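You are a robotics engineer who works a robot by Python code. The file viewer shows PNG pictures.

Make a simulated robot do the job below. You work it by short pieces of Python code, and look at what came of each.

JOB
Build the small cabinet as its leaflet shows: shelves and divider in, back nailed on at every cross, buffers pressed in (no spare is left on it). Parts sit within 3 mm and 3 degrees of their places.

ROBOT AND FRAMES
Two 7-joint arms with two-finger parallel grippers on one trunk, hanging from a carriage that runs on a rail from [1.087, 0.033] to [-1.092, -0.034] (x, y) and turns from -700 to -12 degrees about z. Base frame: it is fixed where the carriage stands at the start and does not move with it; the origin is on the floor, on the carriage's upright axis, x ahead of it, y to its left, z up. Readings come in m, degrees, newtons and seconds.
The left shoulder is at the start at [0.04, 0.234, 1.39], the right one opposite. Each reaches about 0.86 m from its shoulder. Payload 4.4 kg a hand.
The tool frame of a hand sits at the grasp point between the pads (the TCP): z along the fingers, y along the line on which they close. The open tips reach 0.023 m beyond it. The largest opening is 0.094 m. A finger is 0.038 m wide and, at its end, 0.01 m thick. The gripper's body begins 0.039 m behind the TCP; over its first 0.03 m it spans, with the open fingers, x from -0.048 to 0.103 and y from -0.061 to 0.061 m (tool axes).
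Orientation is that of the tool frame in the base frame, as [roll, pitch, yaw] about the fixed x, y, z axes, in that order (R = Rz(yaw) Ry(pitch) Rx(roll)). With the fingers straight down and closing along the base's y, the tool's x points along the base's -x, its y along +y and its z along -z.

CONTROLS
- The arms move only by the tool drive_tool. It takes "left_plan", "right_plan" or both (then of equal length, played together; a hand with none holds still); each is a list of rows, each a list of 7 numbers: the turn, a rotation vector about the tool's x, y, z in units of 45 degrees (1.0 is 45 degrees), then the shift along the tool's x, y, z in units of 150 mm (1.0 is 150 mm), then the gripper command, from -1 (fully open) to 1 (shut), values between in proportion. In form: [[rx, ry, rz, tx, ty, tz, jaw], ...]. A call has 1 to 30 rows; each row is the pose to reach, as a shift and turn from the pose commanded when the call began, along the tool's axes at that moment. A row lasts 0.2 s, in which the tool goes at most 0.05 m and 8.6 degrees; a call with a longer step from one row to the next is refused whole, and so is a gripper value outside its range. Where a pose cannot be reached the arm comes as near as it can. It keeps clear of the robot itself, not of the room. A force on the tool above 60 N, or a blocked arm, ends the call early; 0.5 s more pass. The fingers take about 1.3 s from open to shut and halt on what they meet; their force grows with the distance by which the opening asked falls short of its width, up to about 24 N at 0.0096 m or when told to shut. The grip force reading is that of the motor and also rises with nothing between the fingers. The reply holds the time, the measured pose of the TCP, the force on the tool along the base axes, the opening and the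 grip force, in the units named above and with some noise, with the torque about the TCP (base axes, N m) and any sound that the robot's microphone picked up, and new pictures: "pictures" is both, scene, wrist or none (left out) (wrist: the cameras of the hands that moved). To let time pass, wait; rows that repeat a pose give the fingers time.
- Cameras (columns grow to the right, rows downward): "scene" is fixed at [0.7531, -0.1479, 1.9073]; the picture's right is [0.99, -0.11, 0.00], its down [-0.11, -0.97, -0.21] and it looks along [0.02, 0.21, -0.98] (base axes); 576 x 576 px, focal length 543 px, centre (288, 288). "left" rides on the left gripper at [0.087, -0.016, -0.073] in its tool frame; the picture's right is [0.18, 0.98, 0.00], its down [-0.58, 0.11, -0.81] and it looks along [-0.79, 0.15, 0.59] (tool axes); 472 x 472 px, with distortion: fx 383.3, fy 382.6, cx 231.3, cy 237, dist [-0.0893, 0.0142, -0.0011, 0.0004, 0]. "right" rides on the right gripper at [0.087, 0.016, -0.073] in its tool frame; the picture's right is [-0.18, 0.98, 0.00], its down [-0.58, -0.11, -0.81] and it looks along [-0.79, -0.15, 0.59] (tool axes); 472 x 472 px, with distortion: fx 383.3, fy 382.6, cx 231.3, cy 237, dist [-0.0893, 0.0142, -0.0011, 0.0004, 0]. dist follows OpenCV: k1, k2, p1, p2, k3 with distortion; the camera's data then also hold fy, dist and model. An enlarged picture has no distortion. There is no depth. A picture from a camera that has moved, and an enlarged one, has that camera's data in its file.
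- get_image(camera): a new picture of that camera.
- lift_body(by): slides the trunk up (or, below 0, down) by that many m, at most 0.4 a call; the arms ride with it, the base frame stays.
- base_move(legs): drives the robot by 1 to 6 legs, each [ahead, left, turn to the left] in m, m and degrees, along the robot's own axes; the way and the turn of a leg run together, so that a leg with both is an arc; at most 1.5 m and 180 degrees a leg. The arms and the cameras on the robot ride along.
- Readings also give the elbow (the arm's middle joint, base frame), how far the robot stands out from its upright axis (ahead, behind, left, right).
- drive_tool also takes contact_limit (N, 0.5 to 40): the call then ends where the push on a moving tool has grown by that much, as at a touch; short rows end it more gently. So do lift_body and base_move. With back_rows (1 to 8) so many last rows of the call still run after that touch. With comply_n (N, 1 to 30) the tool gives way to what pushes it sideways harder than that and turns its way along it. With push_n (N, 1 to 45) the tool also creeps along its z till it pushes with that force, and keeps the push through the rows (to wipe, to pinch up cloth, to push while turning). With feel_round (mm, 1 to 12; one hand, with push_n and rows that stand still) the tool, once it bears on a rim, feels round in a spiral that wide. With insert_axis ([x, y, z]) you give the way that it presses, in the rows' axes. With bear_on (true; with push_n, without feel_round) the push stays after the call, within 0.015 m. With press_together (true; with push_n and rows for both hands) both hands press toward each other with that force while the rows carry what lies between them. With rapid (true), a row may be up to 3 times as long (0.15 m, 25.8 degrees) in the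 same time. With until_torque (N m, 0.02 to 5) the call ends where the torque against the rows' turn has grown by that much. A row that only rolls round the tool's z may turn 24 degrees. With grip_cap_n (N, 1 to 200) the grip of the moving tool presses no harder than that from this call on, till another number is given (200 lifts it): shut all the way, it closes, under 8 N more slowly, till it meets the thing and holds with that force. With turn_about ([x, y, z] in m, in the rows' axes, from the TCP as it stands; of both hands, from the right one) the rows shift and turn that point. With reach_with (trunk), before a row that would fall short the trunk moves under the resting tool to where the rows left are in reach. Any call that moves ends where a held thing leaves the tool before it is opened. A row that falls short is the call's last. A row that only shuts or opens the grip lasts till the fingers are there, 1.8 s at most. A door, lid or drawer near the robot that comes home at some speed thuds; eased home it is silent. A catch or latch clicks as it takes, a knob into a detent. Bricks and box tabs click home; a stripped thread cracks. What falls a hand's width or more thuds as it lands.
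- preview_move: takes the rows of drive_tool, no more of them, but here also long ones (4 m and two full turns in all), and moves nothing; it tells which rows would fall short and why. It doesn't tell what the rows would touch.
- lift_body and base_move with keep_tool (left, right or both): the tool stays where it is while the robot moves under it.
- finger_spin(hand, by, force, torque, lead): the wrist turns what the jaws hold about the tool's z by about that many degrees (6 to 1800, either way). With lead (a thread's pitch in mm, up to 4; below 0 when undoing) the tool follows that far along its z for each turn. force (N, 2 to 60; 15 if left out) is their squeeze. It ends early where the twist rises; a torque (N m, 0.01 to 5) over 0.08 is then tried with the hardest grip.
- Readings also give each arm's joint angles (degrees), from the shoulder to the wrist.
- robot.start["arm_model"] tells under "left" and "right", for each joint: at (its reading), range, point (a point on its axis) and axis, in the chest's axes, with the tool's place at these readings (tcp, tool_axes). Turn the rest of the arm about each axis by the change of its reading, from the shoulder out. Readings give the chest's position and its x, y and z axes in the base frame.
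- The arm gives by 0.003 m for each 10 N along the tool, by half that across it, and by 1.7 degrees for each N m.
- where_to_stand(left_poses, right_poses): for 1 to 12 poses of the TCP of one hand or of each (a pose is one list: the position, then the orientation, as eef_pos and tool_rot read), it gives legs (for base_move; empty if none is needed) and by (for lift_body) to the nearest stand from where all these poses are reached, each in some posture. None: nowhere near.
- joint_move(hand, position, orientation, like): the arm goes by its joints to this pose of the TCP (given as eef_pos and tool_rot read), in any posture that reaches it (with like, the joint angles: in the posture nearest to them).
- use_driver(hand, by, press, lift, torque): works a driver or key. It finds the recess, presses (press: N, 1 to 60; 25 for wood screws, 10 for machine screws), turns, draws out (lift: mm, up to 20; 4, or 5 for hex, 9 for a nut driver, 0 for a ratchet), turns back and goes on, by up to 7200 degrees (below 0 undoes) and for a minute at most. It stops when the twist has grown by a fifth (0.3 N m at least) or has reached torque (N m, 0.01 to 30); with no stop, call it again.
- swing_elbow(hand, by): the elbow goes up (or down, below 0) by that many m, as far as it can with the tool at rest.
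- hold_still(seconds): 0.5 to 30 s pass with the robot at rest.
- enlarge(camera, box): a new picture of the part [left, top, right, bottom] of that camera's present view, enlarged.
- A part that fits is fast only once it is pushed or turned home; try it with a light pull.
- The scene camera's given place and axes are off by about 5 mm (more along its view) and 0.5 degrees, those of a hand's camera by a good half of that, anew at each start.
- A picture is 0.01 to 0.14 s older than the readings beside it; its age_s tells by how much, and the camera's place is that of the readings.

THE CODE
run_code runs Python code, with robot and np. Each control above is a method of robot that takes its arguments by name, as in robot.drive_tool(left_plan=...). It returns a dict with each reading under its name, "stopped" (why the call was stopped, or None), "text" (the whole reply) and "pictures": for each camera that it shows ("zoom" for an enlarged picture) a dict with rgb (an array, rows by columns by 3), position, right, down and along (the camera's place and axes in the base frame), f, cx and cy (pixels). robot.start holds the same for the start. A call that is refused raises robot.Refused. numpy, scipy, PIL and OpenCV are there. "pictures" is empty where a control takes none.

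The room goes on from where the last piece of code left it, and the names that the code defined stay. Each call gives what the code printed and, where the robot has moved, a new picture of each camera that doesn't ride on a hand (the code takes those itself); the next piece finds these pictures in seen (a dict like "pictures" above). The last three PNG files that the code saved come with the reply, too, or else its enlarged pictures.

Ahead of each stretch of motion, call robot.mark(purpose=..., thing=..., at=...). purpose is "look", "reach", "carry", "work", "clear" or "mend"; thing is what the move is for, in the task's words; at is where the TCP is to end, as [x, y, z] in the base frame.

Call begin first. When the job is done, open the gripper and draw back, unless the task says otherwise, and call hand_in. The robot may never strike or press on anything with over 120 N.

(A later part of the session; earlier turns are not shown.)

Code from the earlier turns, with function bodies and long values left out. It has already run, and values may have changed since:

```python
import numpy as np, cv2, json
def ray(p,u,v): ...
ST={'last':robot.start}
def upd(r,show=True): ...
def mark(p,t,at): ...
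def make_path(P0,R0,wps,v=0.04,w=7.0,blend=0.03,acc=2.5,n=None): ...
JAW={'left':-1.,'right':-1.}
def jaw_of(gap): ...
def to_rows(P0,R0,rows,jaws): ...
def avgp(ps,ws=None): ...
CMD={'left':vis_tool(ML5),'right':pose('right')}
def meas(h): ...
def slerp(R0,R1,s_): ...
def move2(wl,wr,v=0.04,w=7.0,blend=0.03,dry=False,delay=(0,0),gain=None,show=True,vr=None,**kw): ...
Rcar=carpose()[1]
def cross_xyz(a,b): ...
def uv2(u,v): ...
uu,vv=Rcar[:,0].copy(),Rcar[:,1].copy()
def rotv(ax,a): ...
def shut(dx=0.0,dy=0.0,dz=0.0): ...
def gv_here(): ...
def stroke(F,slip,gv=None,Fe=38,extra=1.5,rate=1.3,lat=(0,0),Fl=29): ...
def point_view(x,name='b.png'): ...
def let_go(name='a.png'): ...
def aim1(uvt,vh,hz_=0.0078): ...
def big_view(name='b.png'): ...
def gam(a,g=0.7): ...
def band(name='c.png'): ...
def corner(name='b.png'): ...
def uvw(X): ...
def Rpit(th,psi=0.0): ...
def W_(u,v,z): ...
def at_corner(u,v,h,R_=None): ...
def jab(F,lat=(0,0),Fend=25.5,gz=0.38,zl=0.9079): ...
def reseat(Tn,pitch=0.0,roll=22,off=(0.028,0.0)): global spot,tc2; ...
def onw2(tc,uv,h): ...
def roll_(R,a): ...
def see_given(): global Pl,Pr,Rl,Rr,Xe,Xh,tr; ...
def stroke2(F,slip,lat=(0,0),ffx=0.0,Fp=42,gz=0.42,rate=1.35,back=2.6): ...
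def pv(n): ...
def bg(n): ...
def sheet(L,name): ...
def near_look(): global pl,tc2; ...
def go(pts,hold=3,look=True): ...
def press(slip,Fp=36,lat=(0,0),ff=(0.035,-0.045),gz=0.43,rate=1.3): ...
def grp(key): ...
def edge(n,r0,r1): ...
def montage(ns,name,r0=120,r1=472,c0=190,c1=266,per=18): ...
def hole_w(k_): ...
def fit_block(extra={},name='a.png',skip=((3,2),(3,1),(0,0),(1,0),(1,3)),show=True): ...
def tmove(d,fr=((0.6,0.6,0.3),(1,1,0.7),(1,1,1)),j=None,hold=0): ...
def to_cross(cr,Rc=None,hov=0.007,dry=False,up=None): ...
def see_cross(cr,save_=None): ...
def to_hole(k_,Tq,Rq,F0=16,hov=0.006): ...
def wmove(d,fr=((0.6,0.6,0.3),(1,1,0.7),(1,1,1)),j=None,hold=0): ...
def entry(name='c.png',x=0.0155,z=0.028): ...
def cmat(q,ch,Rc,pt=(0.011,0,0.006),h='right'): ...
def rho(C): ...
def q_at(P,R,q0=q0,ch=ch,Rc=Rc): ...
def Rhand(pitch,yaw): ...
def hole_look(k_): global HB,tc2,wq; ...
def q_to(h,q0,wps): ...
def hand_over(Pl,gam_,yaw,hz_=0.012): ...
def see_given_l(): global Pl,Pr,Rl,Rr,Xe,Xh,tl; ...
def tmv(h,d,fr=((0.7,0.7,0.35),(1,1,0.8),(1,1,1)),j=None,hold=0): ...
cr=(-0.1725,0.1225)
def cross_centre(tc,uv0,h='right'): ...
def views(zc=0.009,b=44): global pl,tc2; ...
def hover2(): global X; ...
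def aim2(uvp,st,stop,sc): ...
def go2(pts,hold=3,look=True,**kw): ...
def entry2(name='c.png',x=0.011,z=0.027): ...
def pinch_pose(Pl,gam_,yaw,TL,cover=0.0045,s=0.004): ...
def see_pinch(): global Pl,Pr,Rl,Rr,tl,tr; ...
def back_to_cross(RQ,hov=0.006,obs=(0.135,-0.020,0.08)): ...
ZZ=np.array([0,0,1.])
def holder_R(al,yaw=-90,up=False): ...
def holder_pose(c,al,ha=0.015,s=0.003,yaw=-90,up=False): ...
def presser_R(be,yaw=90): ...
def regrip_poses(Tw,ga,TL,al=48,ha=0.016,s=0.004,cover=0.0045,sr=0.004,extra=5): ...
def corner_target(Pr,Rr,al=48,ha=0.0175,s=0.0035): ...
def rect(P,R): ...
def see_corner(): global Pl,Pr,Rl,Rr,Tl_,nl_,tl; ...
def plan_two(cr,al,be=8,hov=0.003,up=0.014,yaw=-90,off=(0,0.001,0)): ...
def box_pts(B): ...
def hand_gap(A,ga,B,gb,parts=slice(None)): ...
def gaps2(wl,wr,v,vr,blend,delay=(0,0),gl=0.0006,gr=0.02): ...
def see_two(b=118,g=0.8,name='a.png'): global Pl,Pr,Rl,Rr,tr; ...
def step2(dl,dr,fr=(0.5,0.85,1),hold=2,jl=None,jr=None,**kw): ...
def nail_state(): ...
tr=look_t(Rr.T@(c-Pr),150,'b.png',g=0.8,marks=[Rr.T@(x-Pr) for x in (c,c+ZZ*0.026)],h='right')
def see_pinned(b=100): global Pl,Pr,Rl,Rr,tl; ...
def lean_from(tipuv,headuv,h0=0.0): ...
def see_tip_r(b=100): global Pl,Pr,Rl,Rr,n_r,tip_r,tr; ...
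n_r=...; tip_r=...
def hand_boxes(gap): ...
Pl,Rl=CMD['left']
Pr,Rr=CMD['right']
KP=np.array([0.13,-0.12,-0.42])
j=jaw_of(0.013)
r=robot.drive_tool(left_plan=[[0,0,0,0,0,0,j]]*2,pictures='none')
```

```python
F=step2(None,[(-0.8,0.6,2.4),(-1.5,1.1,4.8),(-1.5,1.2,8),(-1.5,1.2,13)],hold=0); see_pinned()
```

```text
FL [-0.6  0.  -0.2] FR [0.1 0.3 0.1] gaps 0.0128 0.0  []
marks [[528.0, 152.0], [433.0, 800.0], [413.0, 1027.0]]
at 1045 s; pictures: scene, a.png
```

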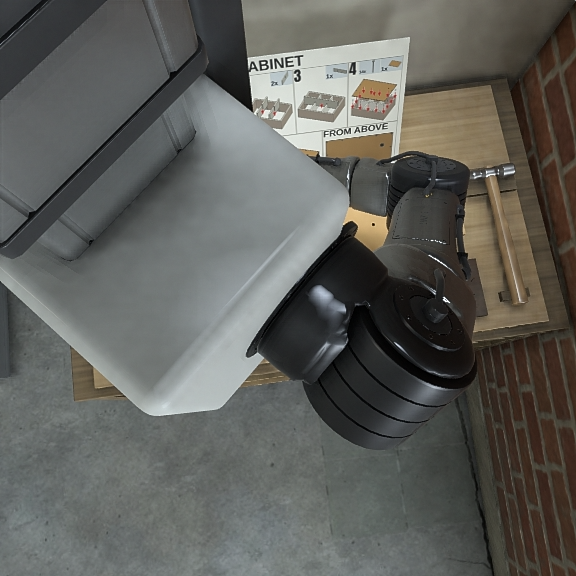

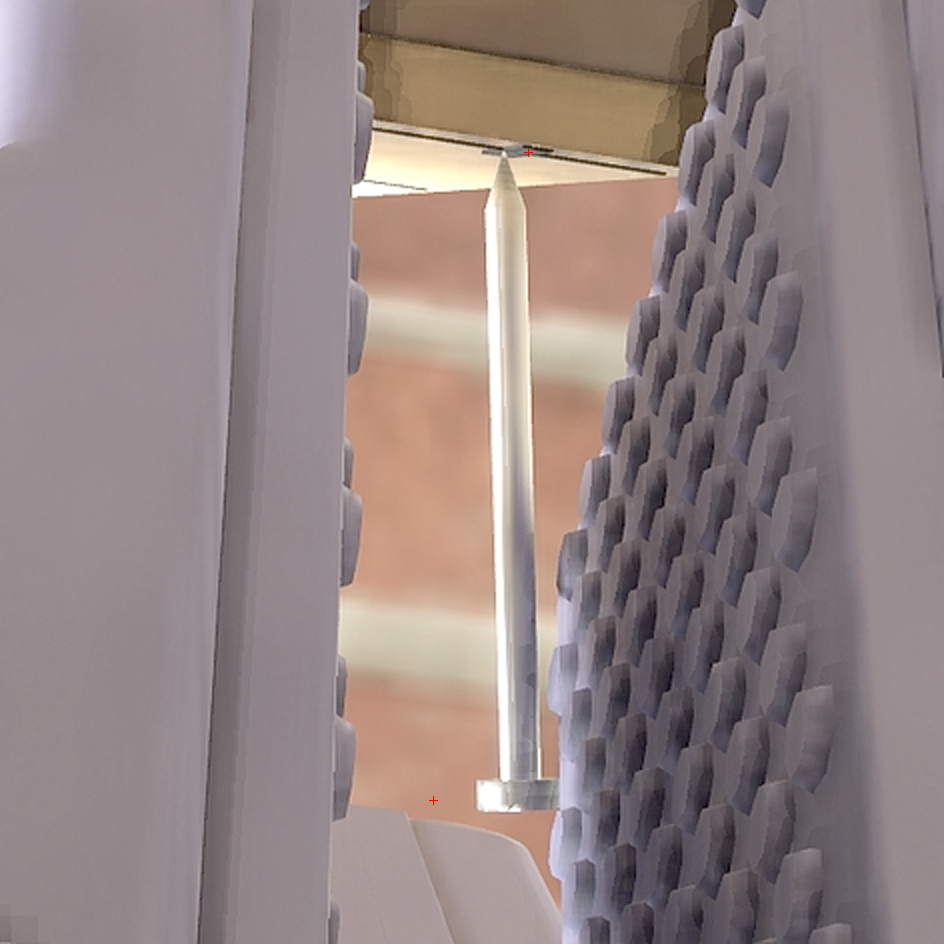

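```python
mark('mend','nail',CMD['left'][0])
r=robot.drive_tool(right_plan=[[0,0,0,0,0,0,jaw_of(0.020)]],pictures='none'); upd(r,False); JAW['right']=jaw_of(0.020)
see_two(79,name='b.png')
```

```text
tip-cross [ 0.1 -1.3  1.6] head-tip [-0.   0.1 26.2] head in right [-14.9   2.7  30. ] err l,r [-0.8 -0.8 -1.1] [-1.  -0.9 -1.7]
marks [[444.0, 188.0], [482.0, 213.0], [512.0, 810.0]]
at 1046 s; pictures: scene, b.png
```

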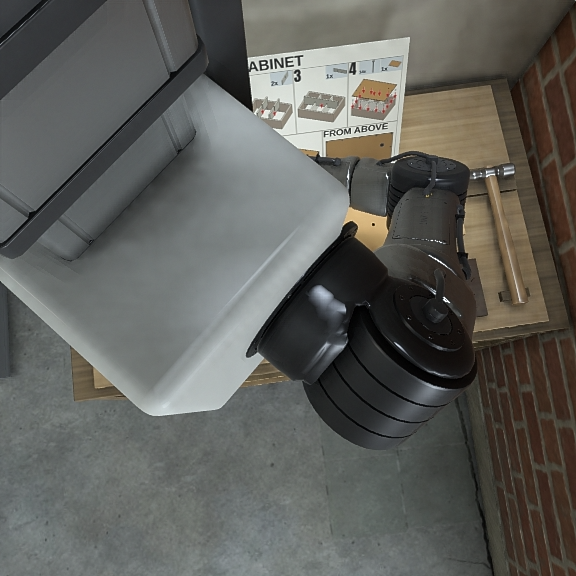

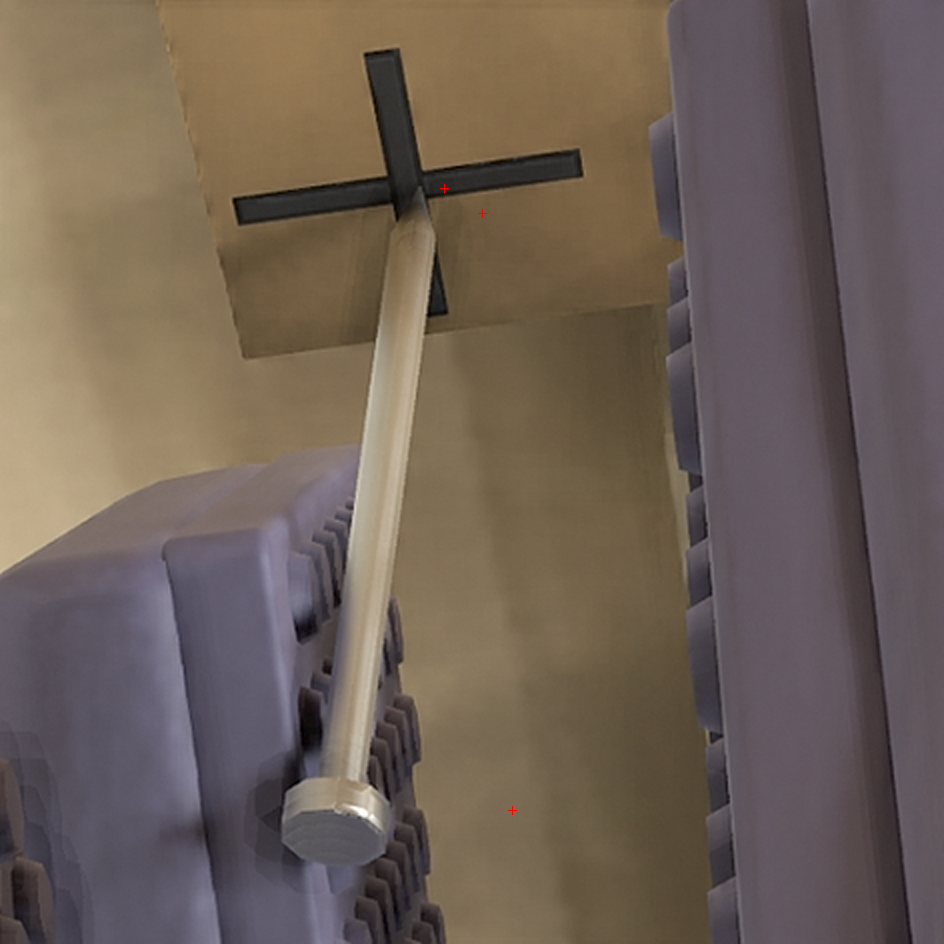

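```python
lean_from((419,187),(335,835))
r=robot.drive_tool(left_plan=[[0,0,0,0,0,0,1]],pictures='none'); upd(r,False); JAW['left']=1.0; print(r['left_finger_gap'],r['left_grasp_force'],r['left_contact_force'])
nail_state(); see_two(79)
```

```text
tip [0.2 0.8 0. ] head-tip [-2.6  4.  25.8] lean u,v [-5.8  8.8]
0.0007 23.6 [0.0, 0.1, -0.2]
holder point [ 0.08 -0.15 18.  ] presser point [ 0.68  1.43 34.5 ]
tip-cross [ 0.1 -0.2  1.5] head-tip [-0.   0.1 26.2] head in right [-15.    1.5  29.8] err l,r [-0.8  0.3 -1. ] [-0.9 -0.8 -1.4]
marks [[453.0, 184.0], [461.0, 212.0], [488.0, 809.0]]
at 1047 s; pictures: scene, a.png
```

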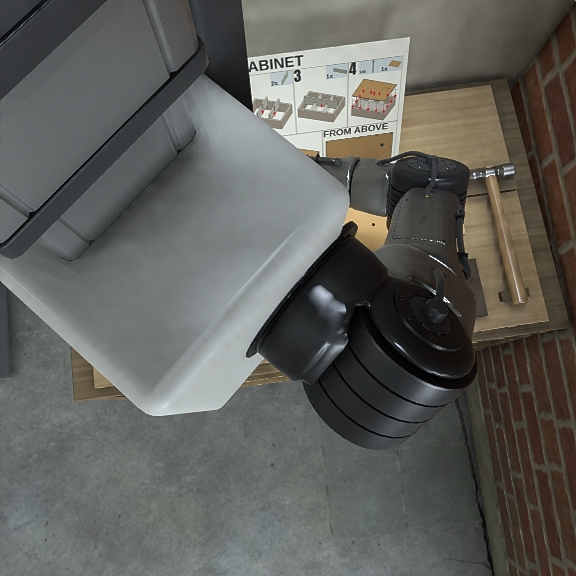

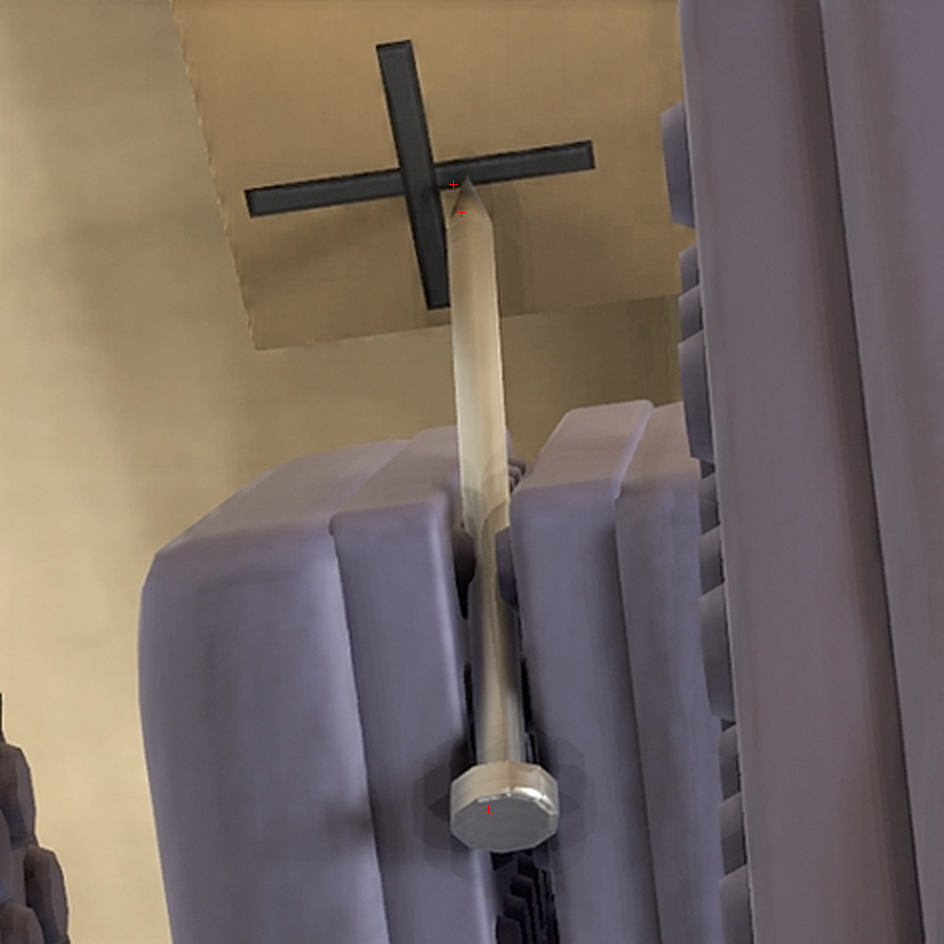

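```python
T,Hd=lean_from((468,178),(505,822))
TH=Rl.T@(T-Pl); TH[1]=0; NH=Rl.T@(T-Hd); NH[1]=0; NH/=np.linalg.norm(NH); aH=np.degrees(np.arctan2(NH[0],NH[2])); print(TH*1000,aH)
P,R=CMD['left']; da=np.degrees(np.arctan2(-(T-Hd)@uu,-(T-Hd)[2])); print(da)
Rn=rotv(vv,4.0)@R; P1=P+R@TH-Rn@TH+vv*0.0013
Pr0,Rr0=CMD['right']; Rp=presser_R(8); Prn=Pr0+Rr0@[-0.015,0,0.023]-Rp@[-0.015,0,0.023]+[0,0,0.0]
mark('mend','nail',P1-ZZ*0.004)
w=lambda d: Rcar@np.array(d)*0.001
rows=[((P+P1)/2+w((0,0,1.5)),slerp(R,Rn,0.6)),(P1+w((0,0,1.0)),Rn),(P1+w((0,0,-0.5)),Rn),(P1+w((-1.2,0.4,-3.5)),Rn),(P1+w((-2.3,0.8,-7)),Rn),(P1+w((-2.4,0.9,-9.3)),Rn),(P1+w((-2.4,0.9,-11.0)),Rn),(P1+w((-2.4,0.9,-11.0)),Rn),(P1+w((-2.4,0.9,-11.0)),Rn),(P1+w((-1.2,0.4,-7.5)),Rn),(P1+w((0,0,-3.6)),Rn),(P1+w((0,0,-3.6)),Rn),(P1+w((0,0,-3.6)),Rn)]
print(hand_gap(rows[1],0.001,(Prn,Rp),0.02))
r=robot.drive_tool(left_plan=to_rows(P,R,rows,[1]*len(rows)),right_plan=to_rows(Pr0,Rr0,[(Prn,Rp)]*len(rows),[JAW['right']]*len(rows)),pictures='none'); upd(r,False)
CMD['left']=rows[-1]; CMD['right']=(Prn,Rp); print(r.get('left_mean force'),r['left_finger_gap'],r['stopped']); nail_state(); see_two(79)
```

```text
tip [ 0.2 -0.6  0. ] head-tip [-2.8  0.2 26.1] lean u,v [-6.1  0.4]
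[-3.5632  0.     32.4551] 41.92744506795359
-6.113079939944081
0.005985832482976263
[0.1, -0.2, 0.57] 0.0007 None
holder point [-0.29  0.95 12.87] presser point [ 0.77  2.02 34.74]
tip-cross [ 0.3  0.9 -3.6] head-tip [-0.9  0.1 26.2] head in right [-14.7   1.1  35.3] err l,r [-0.8  0.1 -1. ] [-0.9 -1.4 -1.6]
marks [[477.0, 222.0], [446.0, 142.0], [479.0, 765.0]]
at 1050 s; pictures: scene, a.png
```

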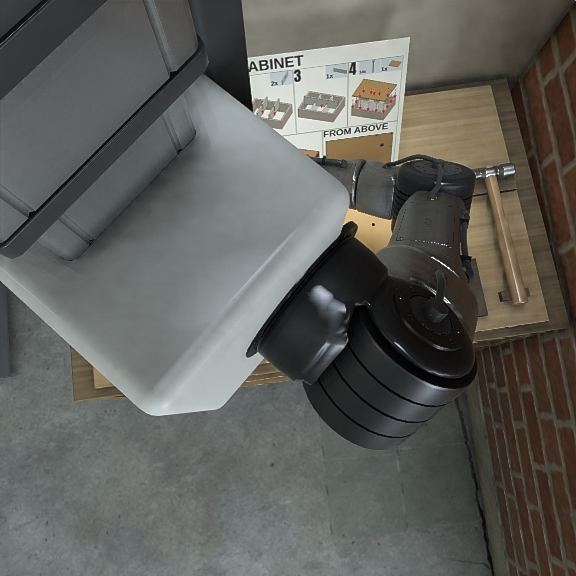

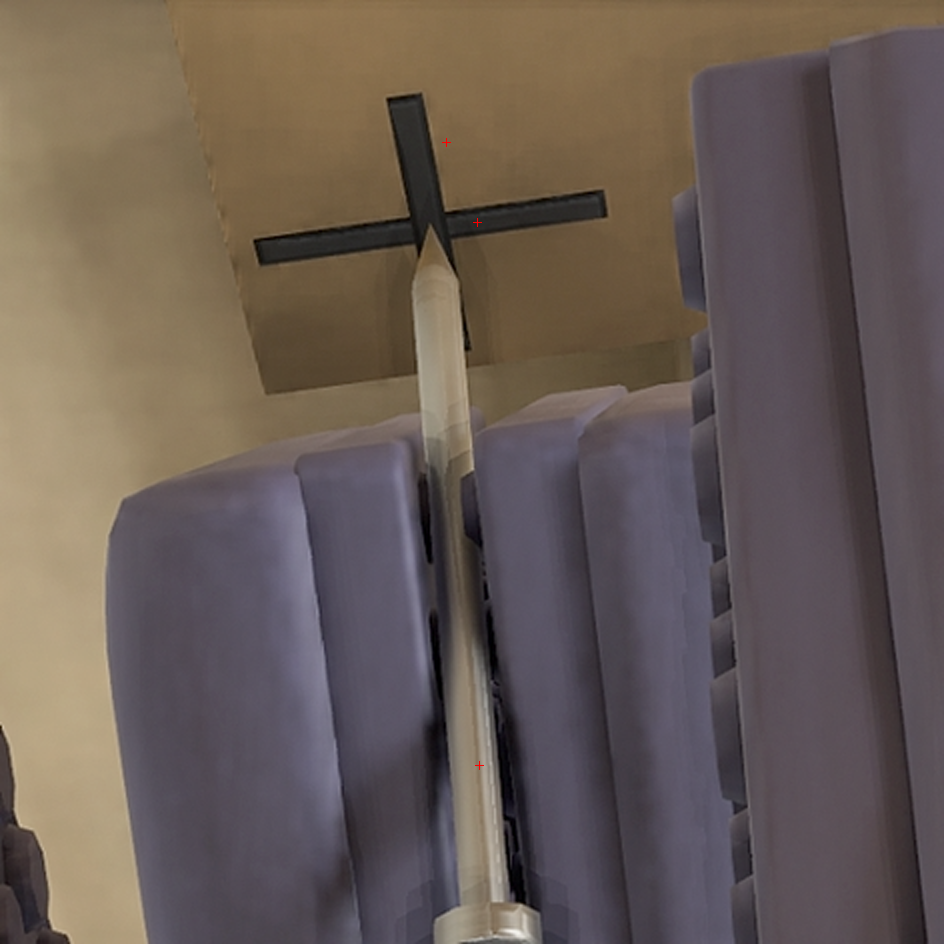

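```python
see_two(110)
```

```text
tip-cross [ 0.3  0.9 -3.6] head-tip [-0.9  0.1 26.2] head in right [-14.7   1.1  35.3] err l,r [-0.8  0.1 -1. ] [-0.9 -1.4 -1.6]
marks [[470.0, 300.0], [447.0, 242.0], [472.0, 689.0]]
at 1050 s; pictures: a.png
```

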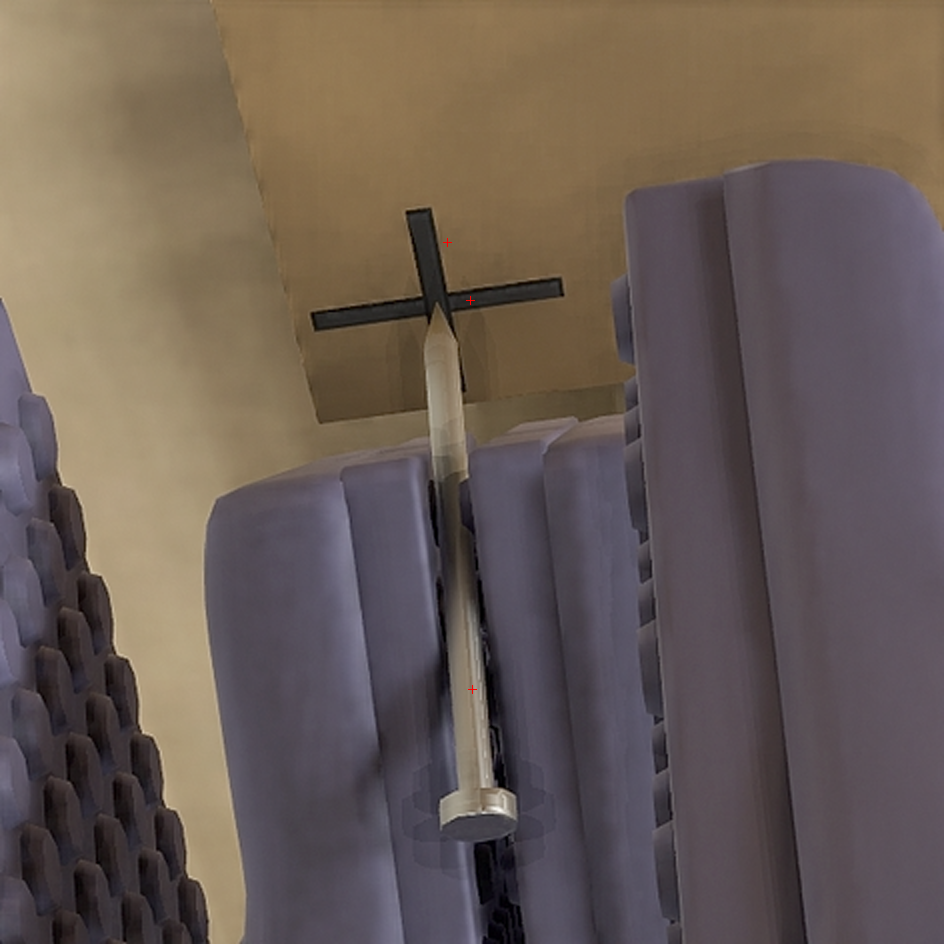

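```python
T,Hd=lean_from((438,302),(479,826))
TH=Rl.T@(T-Pl); TH[1]=0; NH=Rl.T@(T-Hd); NH[1]=0; NH/=np.linalg.norm(NH); TH=TH+NH*0.0004; aH=np.degrees(np.arctan2(NH[0],NH[2]))
a=np.array([-0.019,0,0.023])-TH; print('TH',TH*1000,'al',aH,'ha',-a@NH*1000,'s',a@np.array([-NH[2],0,NH[0]])*1000,'sticks out',(TH[2]-0.023)/NH[2]*1000)
```

```text
tip [0.2 1.5 0. ] head-tip [-7.7  0.2 25.1] lean u,v [-17.    0.4]
TH [-5.8055  0.     30.1133] al 26.931649821651686 ha 12.317930928418566 s 8.541702665653235 sticks out 7.9785433606328855
at 1050 s; pictures: none, as the robot has not moved
```

```python
def meet_tip(Tw,a_abs,bp=68,back=0.003):
    Rl1=holder_R(a_abs); A_=(Tw-Rl1@TH,Rl1); n=Rl1@NH; tilt=a_abs-np.degrees(np.arctan2(NH[0],NH[2])); Rg=presser_R(bp-tilt); f=np.cross(n,vv); f*=-np.sign(f@uu)
    Pg=Tw-n*0.0036+f*0.0035-Rg@[-0.019,0,0.023]; Bpre=(Pg-f*back+n*0.002,Rg)
    P,R=CMD['left']; Pr0,Rr0=CMD['right']; mark('mend','nail',A_[0])
    wl=[(P+[-0.003,0,0.012],R),A_]
    wr=[(Pr0+[0.03,-0.005,0.03],slerp(Rr0,Rg,0.2),jaw_of(0.012)),(Bpre[0]+[0.025,0,0.010],slerp(Rr0,Rg,0.9)),Bpre,(Bpre[0]+[0,0,1e-5],Rg)]
    g=gaps2(wl,wr,0.018,0.025,0.012,delay=(1,0)); print(g.round(0))
    if g.min()<3: return
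    r=move2(wl,wr,blend=0.012,delay=(1,0),v=0.018,vr=0.025,pictures='none',show=False,gain=0); print(r['stopped'],r['left_finger_gap'],r['left_contact_force'],r['right_contact_force'],r['left_elbow']); see_tip_r()
meet_tip(cross_xyz(*cr)+[0.006,-0.027,0.103],35)
```

```text
[14. 26. 41. 38. 31. 25. 20. 18. 10.  7.  5.]
None 0.0007 [-0.2, 0.2, 0.4] [-0.9, 0.1, -0.2] [0.2877, 0.3725, 1.2283]
tip in right [-18.7   0.8  23.4] dir [0.925 0.003 0.379] apex along 0.4 past -0.2 err [-0.5 -1.8  0.6]
marks [[433.0, 215.0], [519.0, 766.0], [471.0, 600.0]]
at 1053 s; pictures: scene, a.png
```

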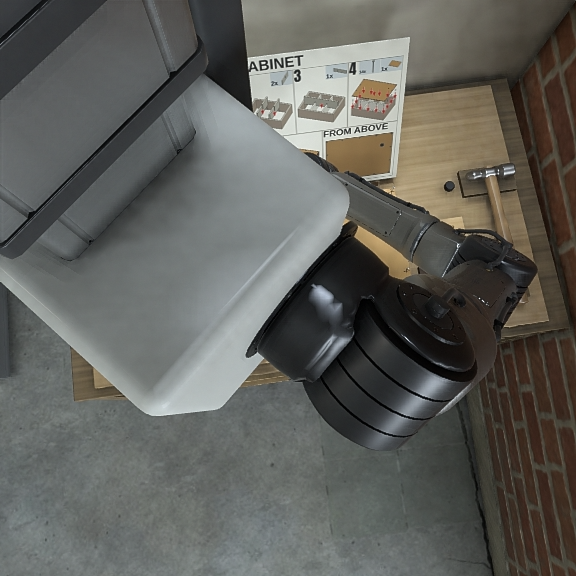

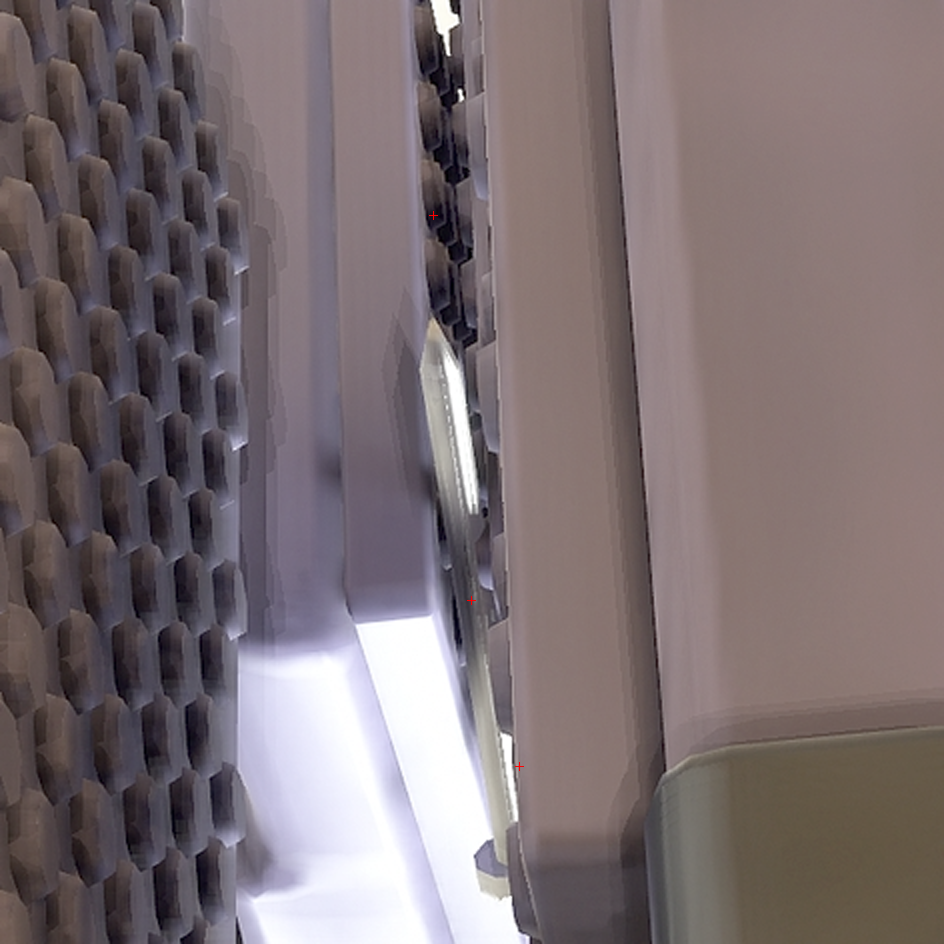

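```python
Rl_old=holder_R(44); TH0=TH-NH*0.0004; c=cross_xyz(*cr)
Pl_old=T-Rl_old@TH0; Rr_old=presser_R(8); cam_old=c+Rcar@np.array([0.77,2.02,34.74])*0.001-Rr_old@[-0.015,0,0.023]+Rr_old@tr['position']
def tri(o1,d1,o2,d2):
    A=np.zeros((3,3));b=np.zeros(3)
    for o,d in((o1,d1),(o2,d2)): d=d/np.linalg.norm(d); M=np.eye(3)-np.outer(d,d); A+=M; b+=M@o
    return np.linalg.solve(A,b)
out=[]
for X_,uv in ((T,(433,318-10)),(Hd,(510,885-10))):
    o2,d2=ray(tr,*uv2(*uv)); out.append(tri(Rl_old.T@(cam_old-Pl_old),Rl_old.T@(X_-cam_old),Rl.T@(Pr+Rr@o2-Pl),Rl.T@Rr@d2))
print(np.array(out)*1000,np.linalg.norm(out[0]-out[1])); n=out[0]-out[1]; n[1]=0; n/=np.linalg.norm(n); print(np.degrees(np.arctan2(n[0],n[2])))
a=np.array([-0.019,0,0.023])-out[0]; print('ha',-a@n*1000,'s',a@np.array([-n[2],0,n[0]])*1000,'sticks out',(out[0][2]-0.023)/n[2]*1000)
```

```text
[[ -9.9102  -0.0605  29.7108]
 [-22.939    0.1621   7.1477]] 0.026055514147601107
30.003917950206873
ha 10.356904919460895 s 4.515919379980094 sticks out 7.749225895300905
at 1053 s; pictures: none, as the robot has not moved
```

```python
TH=out[0].copy(); TH[1]=0; NH=n.copy()
def onto_tip(al=3.6,pa=3.6,dy=0.0):
    Pl,Rl=avgp(list(meas('left'))); Pr,Rr=avgp(list(meas('right')))
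    t=Rr.T@(Pl+Rl@TH-Pr)+np.array([-0.0002,0,-0.0002]); n=Rr.T@Rl@NH; f=np.array([-n[2],0,n[0]]); d=(t-n*al*0.001+f*pa*0.001-np.array([-0.019,0,0.023]))*1000; d[1]=t[1]*1000+dy; print('move',d.round(1))
    r=tmv('right',d,fr=((0.6,0.7,0.5),(1,1,1)),hold=2); print(r.get('left_mean force')); see_tip_r()
onto_tip(dy=-0.8)
```

```text
move [-5.4  0.  -2.2]
F [0.13, -0.04, 0.29] gap 0.012 err [-0.  -1.   1.2] 
[-0.2, 0.26, 0.09]
tip in right [-14.2  -0.2  21.2] dir [0.903 0.002 0.43 ] apex along 3.5 past 3.7 err [-0.  -1.   1.2]
marks [[430.0, 193.0], [522.0, 784.0], [464.0, 493.0]]
at 1054 s; pictures: scene, a.png
```

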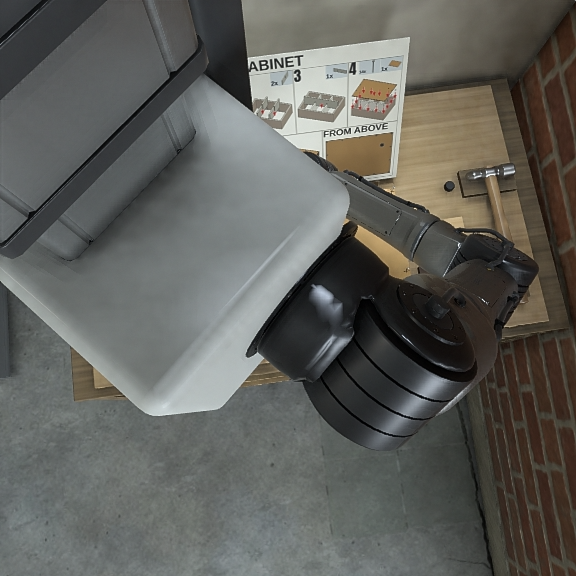

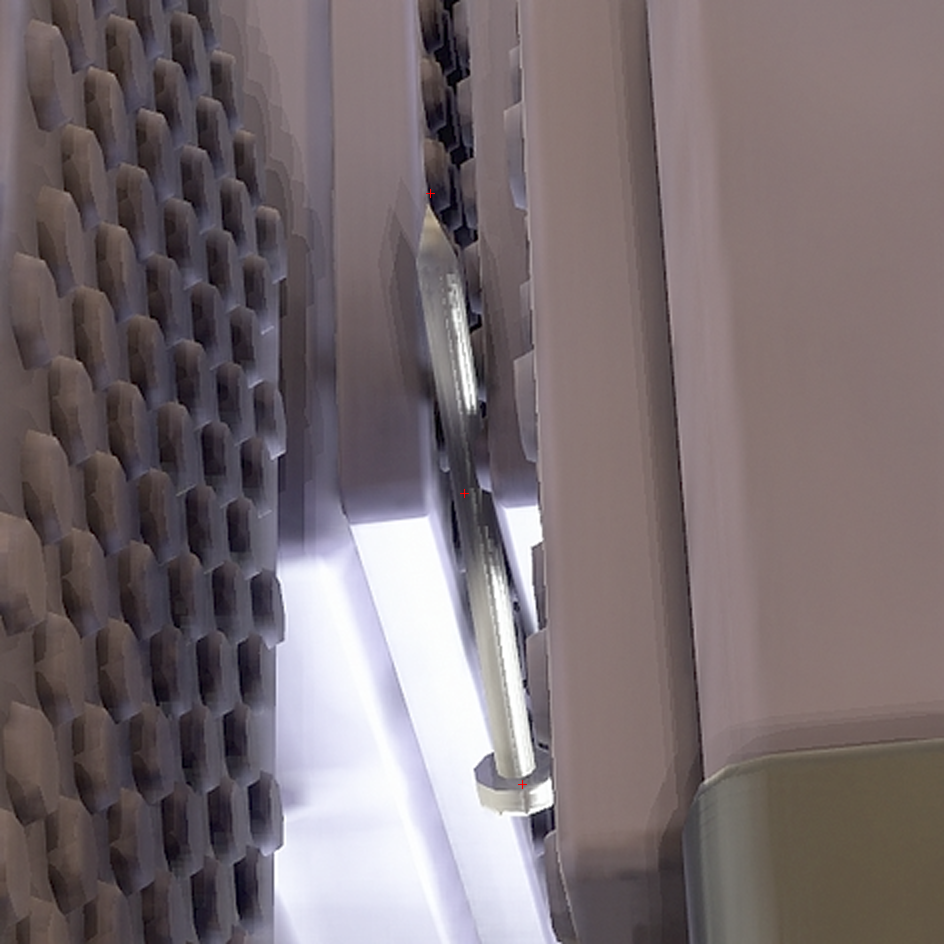

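```python
def left_retake(al=48,ha=0.0162,s=0.0033,short=0.0005):
    global Pl,Rl,Pr,Rr,tip_r,n_r
    r=shut(0,0,0); print(r['left_contact_force'],r['left_finger_gap'],r['left_grasp_force'])
    if r['right_grasp_force']<21: return
    Pl,Rl=avgp(list(meas('left'))); Pr,Rr=avgp(list(meas('right'))); tip_r=Rr.T@(Pl+Rl@(TH-NH*short)-Pr); tip_r[1]=0; n_r=Rr.T@Rl@NH; n_r[1]=0; n_r/=np.linalg.norm(n_r); print(tip_r*1000,n_r)
    P2,R2,n_,f_=corner_target(Pr,Rr,al,ha,s); P,R=CMD['left']; j=jaw_of(0.013); mark('mend','nail',P2)
    rows=[(P,R)]+[x[:2] for x in make_path(P,R,[(P2,R2)],0.02,5,0.003)]; rows+=[rows[-1]]*2
    r=robot.drive_tool(left_plan=to_rows(P,R,rows,[j]*len(rows)),pictures='none'); upd(r,False); CMD['left']=(P2,R2); JAW['left']=j
    print(r['stopped'],r['right_finger_gap'],r['right_grasp_force'],r.get('left_mean force')); see_corner()
left_retake()
```

```text
shut 0.0001 24.0 [-0.4, 0.9, -0.2]
[-0.3, -0.1, 0.5] 0.0007 24.2
[-14.7848   0.      21.138 ] [0.9026 0.     0.4305]
None 0.0001 23.6 [0.11, 0.09, 0.44]
tip in left [-4.7 -0.8 31.7] dir [0.744 0.006 0.668] ha 16.5 s 3.1 err [-0.   0.8 -0.5]
at 1057 s; pictures: scene, a.png
```

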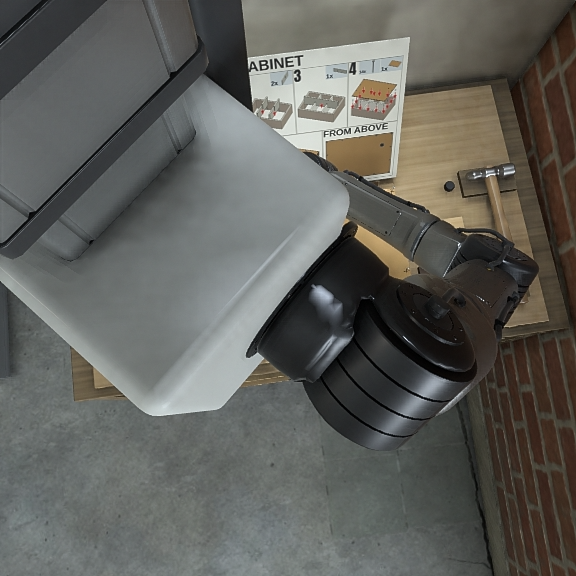

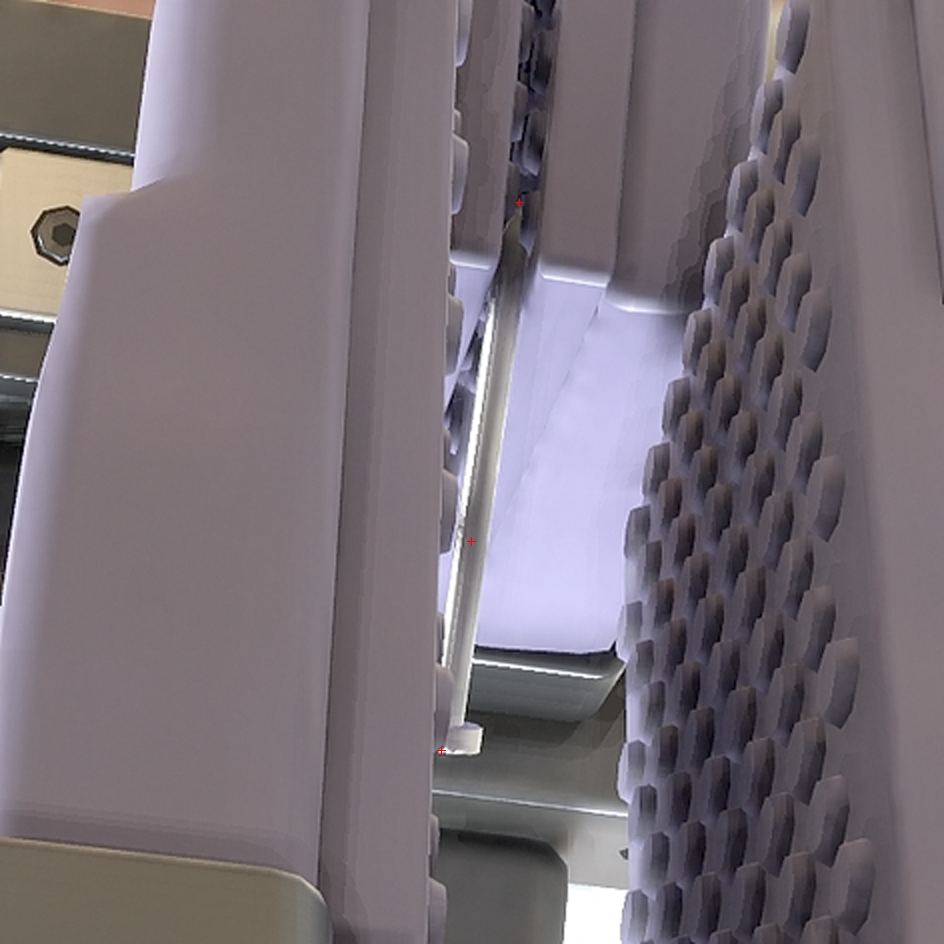

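```python
def left_pinch(d=(0,0,0)):
    global TH,NH,aH
    P,R=CMD['left']; d=np.array(d,float)*0.001
    r=robot.drive_tool(left_plan=[[0,0,0,*(d/0.15),JAW['left']]]*(1 if np.linalg.norm(d)>0 else 0)+[[0,0,0,*(d/0.15),1]]*2,pictures='none'); upd(r,False); JAW['left']=1.0; CMD['left']=(P+R@d,R)
    print(r['left_finger_gap'],r['left_grasp_force'],r.get('left_mean force'),r.get('right_mean force')); see_corner()
    TH=Tl_.copy(); TH[1]=0; NH=nl_.copy(); NH[1]=0; aH=np.degrees(np.arctan2(NH[0],NH[2])); return r['left_grasp_force']>21
def back_two(be=5,off=(0.0003,0.0008,0)):
    r=robot.drive_tool(right_plan=[[0,0,0,0,0,0,jaw_of(0.020)]],pictures='none'); upd(r,False); JAW['right']=jaw_of(0.020)
    H_,Q_=plan_two(cr,aH,be=be,hov=0.0012,up=0.011,off=off)
    Pl,Rl=CMD['left']; Pr,Rr=CMD['right']
    wl=[(Pl+[-0.008,0.004,-0.002],Rl),(H_[0]+[-0.003,0,0.03],H_[1]),(H_[0]+[-0.001,0,0.008],H_[1]),H_]
    wr=[(Pr+[0.02,0,0.002],Rr),(Q_[0]+[0.03,-0.008,0.045],slerp(Rr,Q_[1],0.6)),(Q_[0]+[0.006,0,0.015],Q_[1]),Q_]
    g=gaps2(wl,wr,0.018,0.025,0.012); print(g.round(0))
    if g[1:].min()>4:
        mark('carry','nail',H_[0])
        r=move2(wl,wr,blend=0.012,v=0.018,vr=0.025,pictures='none',show=False,gain=0); print(r['stopped'],r['left_finger_gap'],r['left_contact_force'],r['right_contact_force'])
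        nail_state(); see_two(79)
if left_pinch((0,-0.6,0.2)): back_two()
```

```text
0.0007 24.2 [-0.17, -0.99, 0.13] [-0.35, 1.13, -0.32]
tip in left [-3.6 -0.3 32.5] dir [0.744 0.006 0.669] ha 17.8 s 3.2 err [-1.1  1.2 -1.5]
[ 9. 18. 23. 29. 38. 46. 42. 36. 32. 24. 13.  8.]
None 0.0006 [-0.1, 0.5, 0.3] [-0.3, 0.9, -0.4]
holder point [-0.2   2.43 19.16] presser point [-2.16  2.32 37.76]
tip-cross [-0.2  2.4  2.7] head-tip [ 0.1 -0.  26.2] head in right [-12.2  -0.1  31.7] err l,r [-0.8  1.6 -1.4] [-1.5 -1.7 -0.3]
marks [[494.0, 179.0], [427.0, 250.0], [455.0, 840.0]]
at 1062 s; pictures: scene, a.png
```

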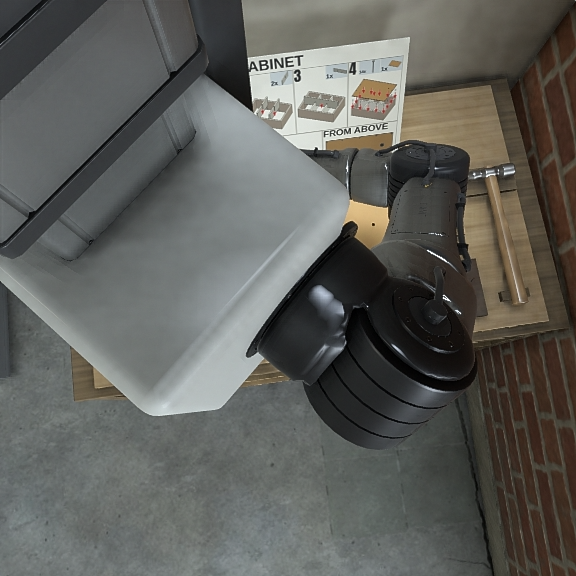

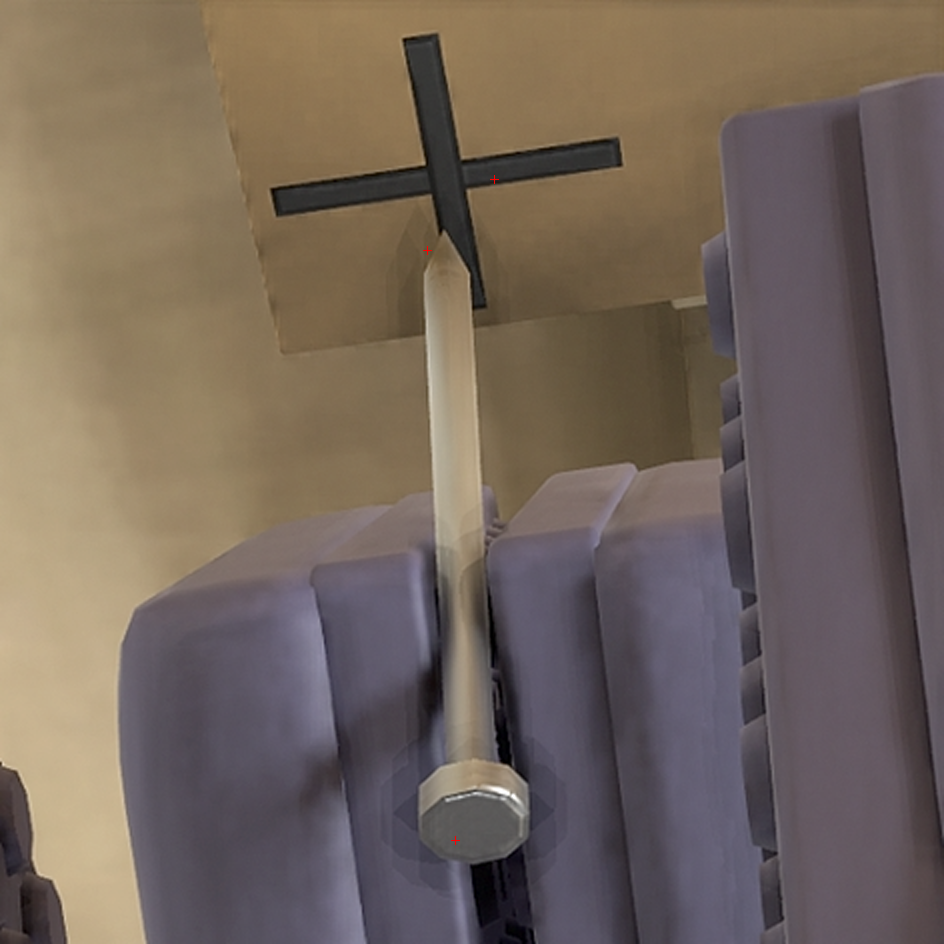

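```python
def pin_it(dl,dr,Fp=7,b=79):
    global KP
    mark('carry','nail',CMD['left'][0]+[0,0,dl[2]*0.001])
    F=step2(dl,dr,hold=2); see_two(b,name='b.png')
    mark('work','nail',CMD['right'][0]+[0,0,-0.004])
    r=robot.drive_tool(right_plan=[[0,0,0,0,0,0,1]],pictures='none'); upd(r,False); JAW['right']=1.0
    a0,b0=nail_state(); dz=b0[2]-25.8; z0=np.array([0,0,-dz])
    F=step2(None,[z0*0.6,z0+KP*1,z0+KP*Fp*0.6,z0+KP*Fp],hold=3); nail_state(); return F
def free_it(d=(-1.5,0.0,1.5),gap=0.014):
    j=jaw_of(gap); mark('clear','nail',CMD['left'][0]+Rcar@np.array(d)*0.001)
    r=robot.drive_tool(left_plan=[[0,0,0,0,0,0,j]],pictures='none'); upd(r,False); JAW['left']=j
    F=step2(d,None,fr=(1,),hold=2); nail_state(); see_pinned(); return F
KP=np.array([0.11,-0.12,-0.42])
F=pin_it((0,-0.6,-2.8),(1.4,-0.7,-8.0))
if abs(F['right'][0]-0.04*F['right'][2])<1.6 and abs(F['right'][1])<1.6 and F['right'][2]>4.5: F=free_it((-1.0,0,1.0))
```

```text
FL [-0.1  0.2  0. ] FR [-0.2  0.1  0.1] gaps 0.0006 0.0204  []
tip-cross [0.4 0.9 0.2] head-tip [ 0.1 -0.  26.2] head in right [-12.7   0.5  26.2] err l,r [-1.5  0.7 -1.2] [-2.2 -1.6 -0.3]
marks [[480.0, 195.0], [451.0, 195.0], [482.0, 812.0]]
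holder point [ 0.44  1.29 16.72] presser point [-1.6   1.7  29.98]
FL [ 0.2 -0.9 -0.2] FR [-0.8  1.   9.3] gaps 0.0006 0.0001  []
holder point [ 0.36  1.27 16.24] presser point [-1.36  1.2  26.01]
FL [ 0.1 -0.1 -0.3] FR [ 0.5  0.4 10. ] gaps 0.0148 0.0001  []
holder point [-0.58  1.22 16.2 ] presser point [-0.66  1.09 26.07]
marks [[519.0, 149.0], [430.0, 796.0], [429.0, 818.0]]
at 1067 s; pictures: scene, b.png, a.png
```

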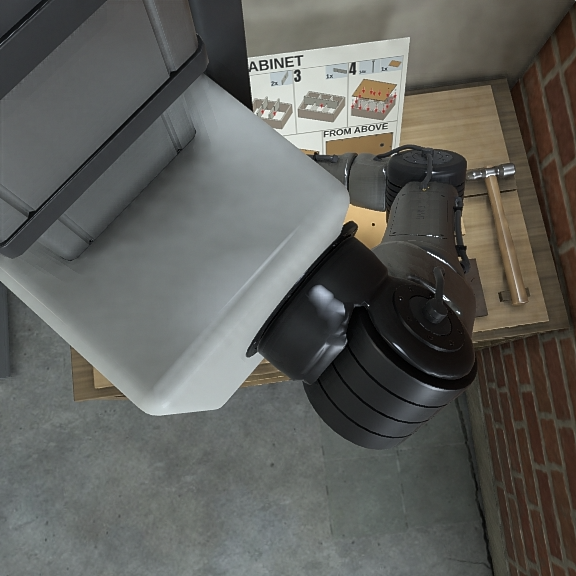

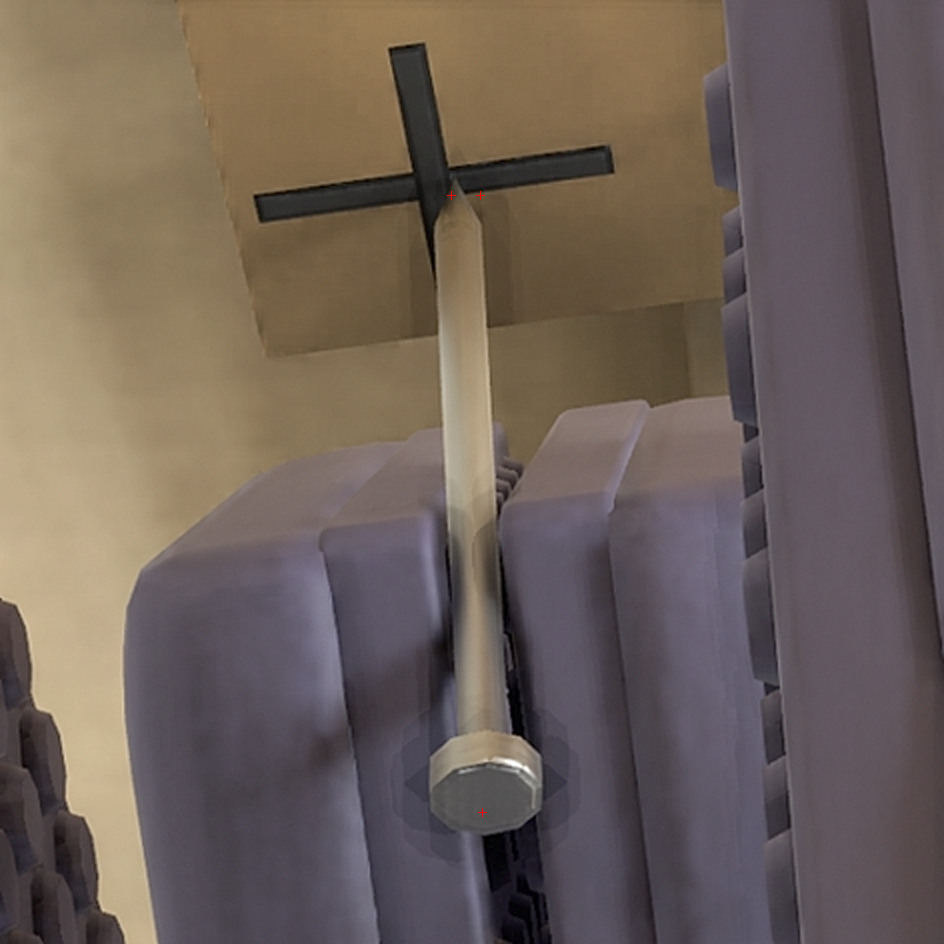

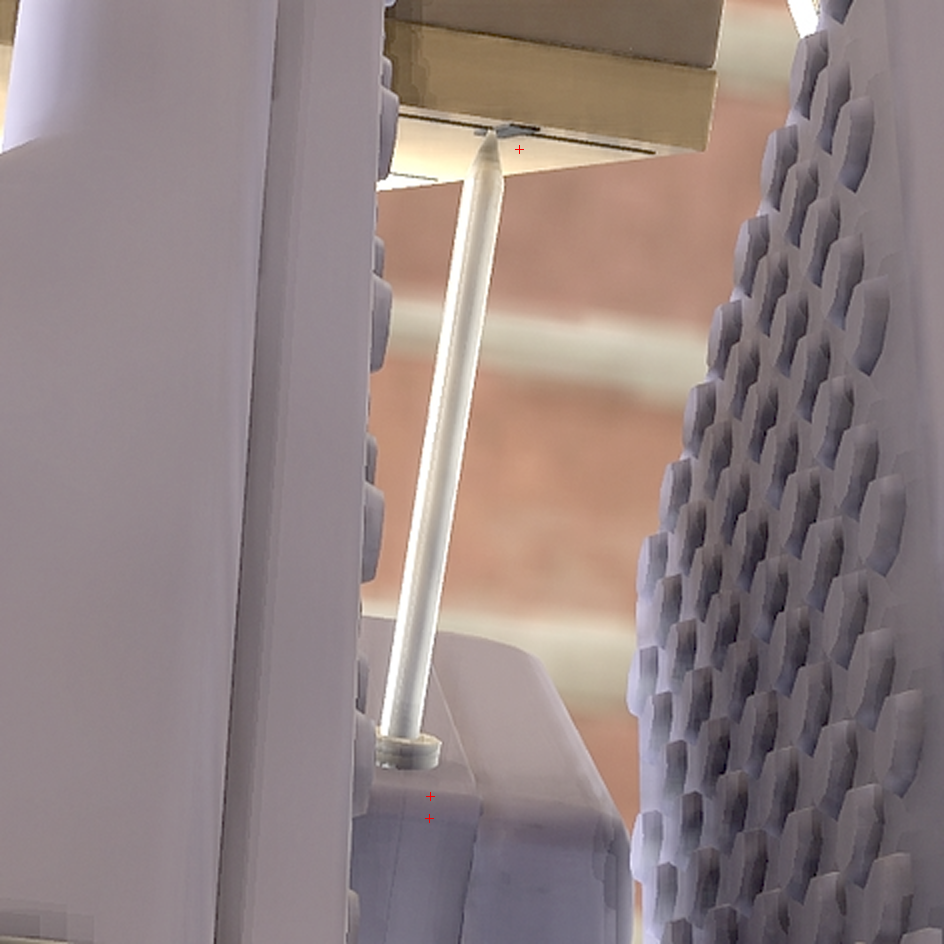

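```python
mark('work','nail',CMD['right'][0]+[0,0,-0.004])
F=step2(None,(1.6,-1.8,-8.2),fr=(0.4,0.8,1),hold=3); nail_state(); see_pinned()
```

```text
FL [-0.2 -0.   0.5] FR [ 1.4 -0.6 26.1] gaps 0.0148 0.0001  []
holder point [-0.3   1.26 16.2 ] presser point [-1.3   0.58 24.02]
marks [[519.0, 149.0], [429.0, 796.0], [424.0, 770.0]]
at 1069 s; pictures: scene, a.png
```

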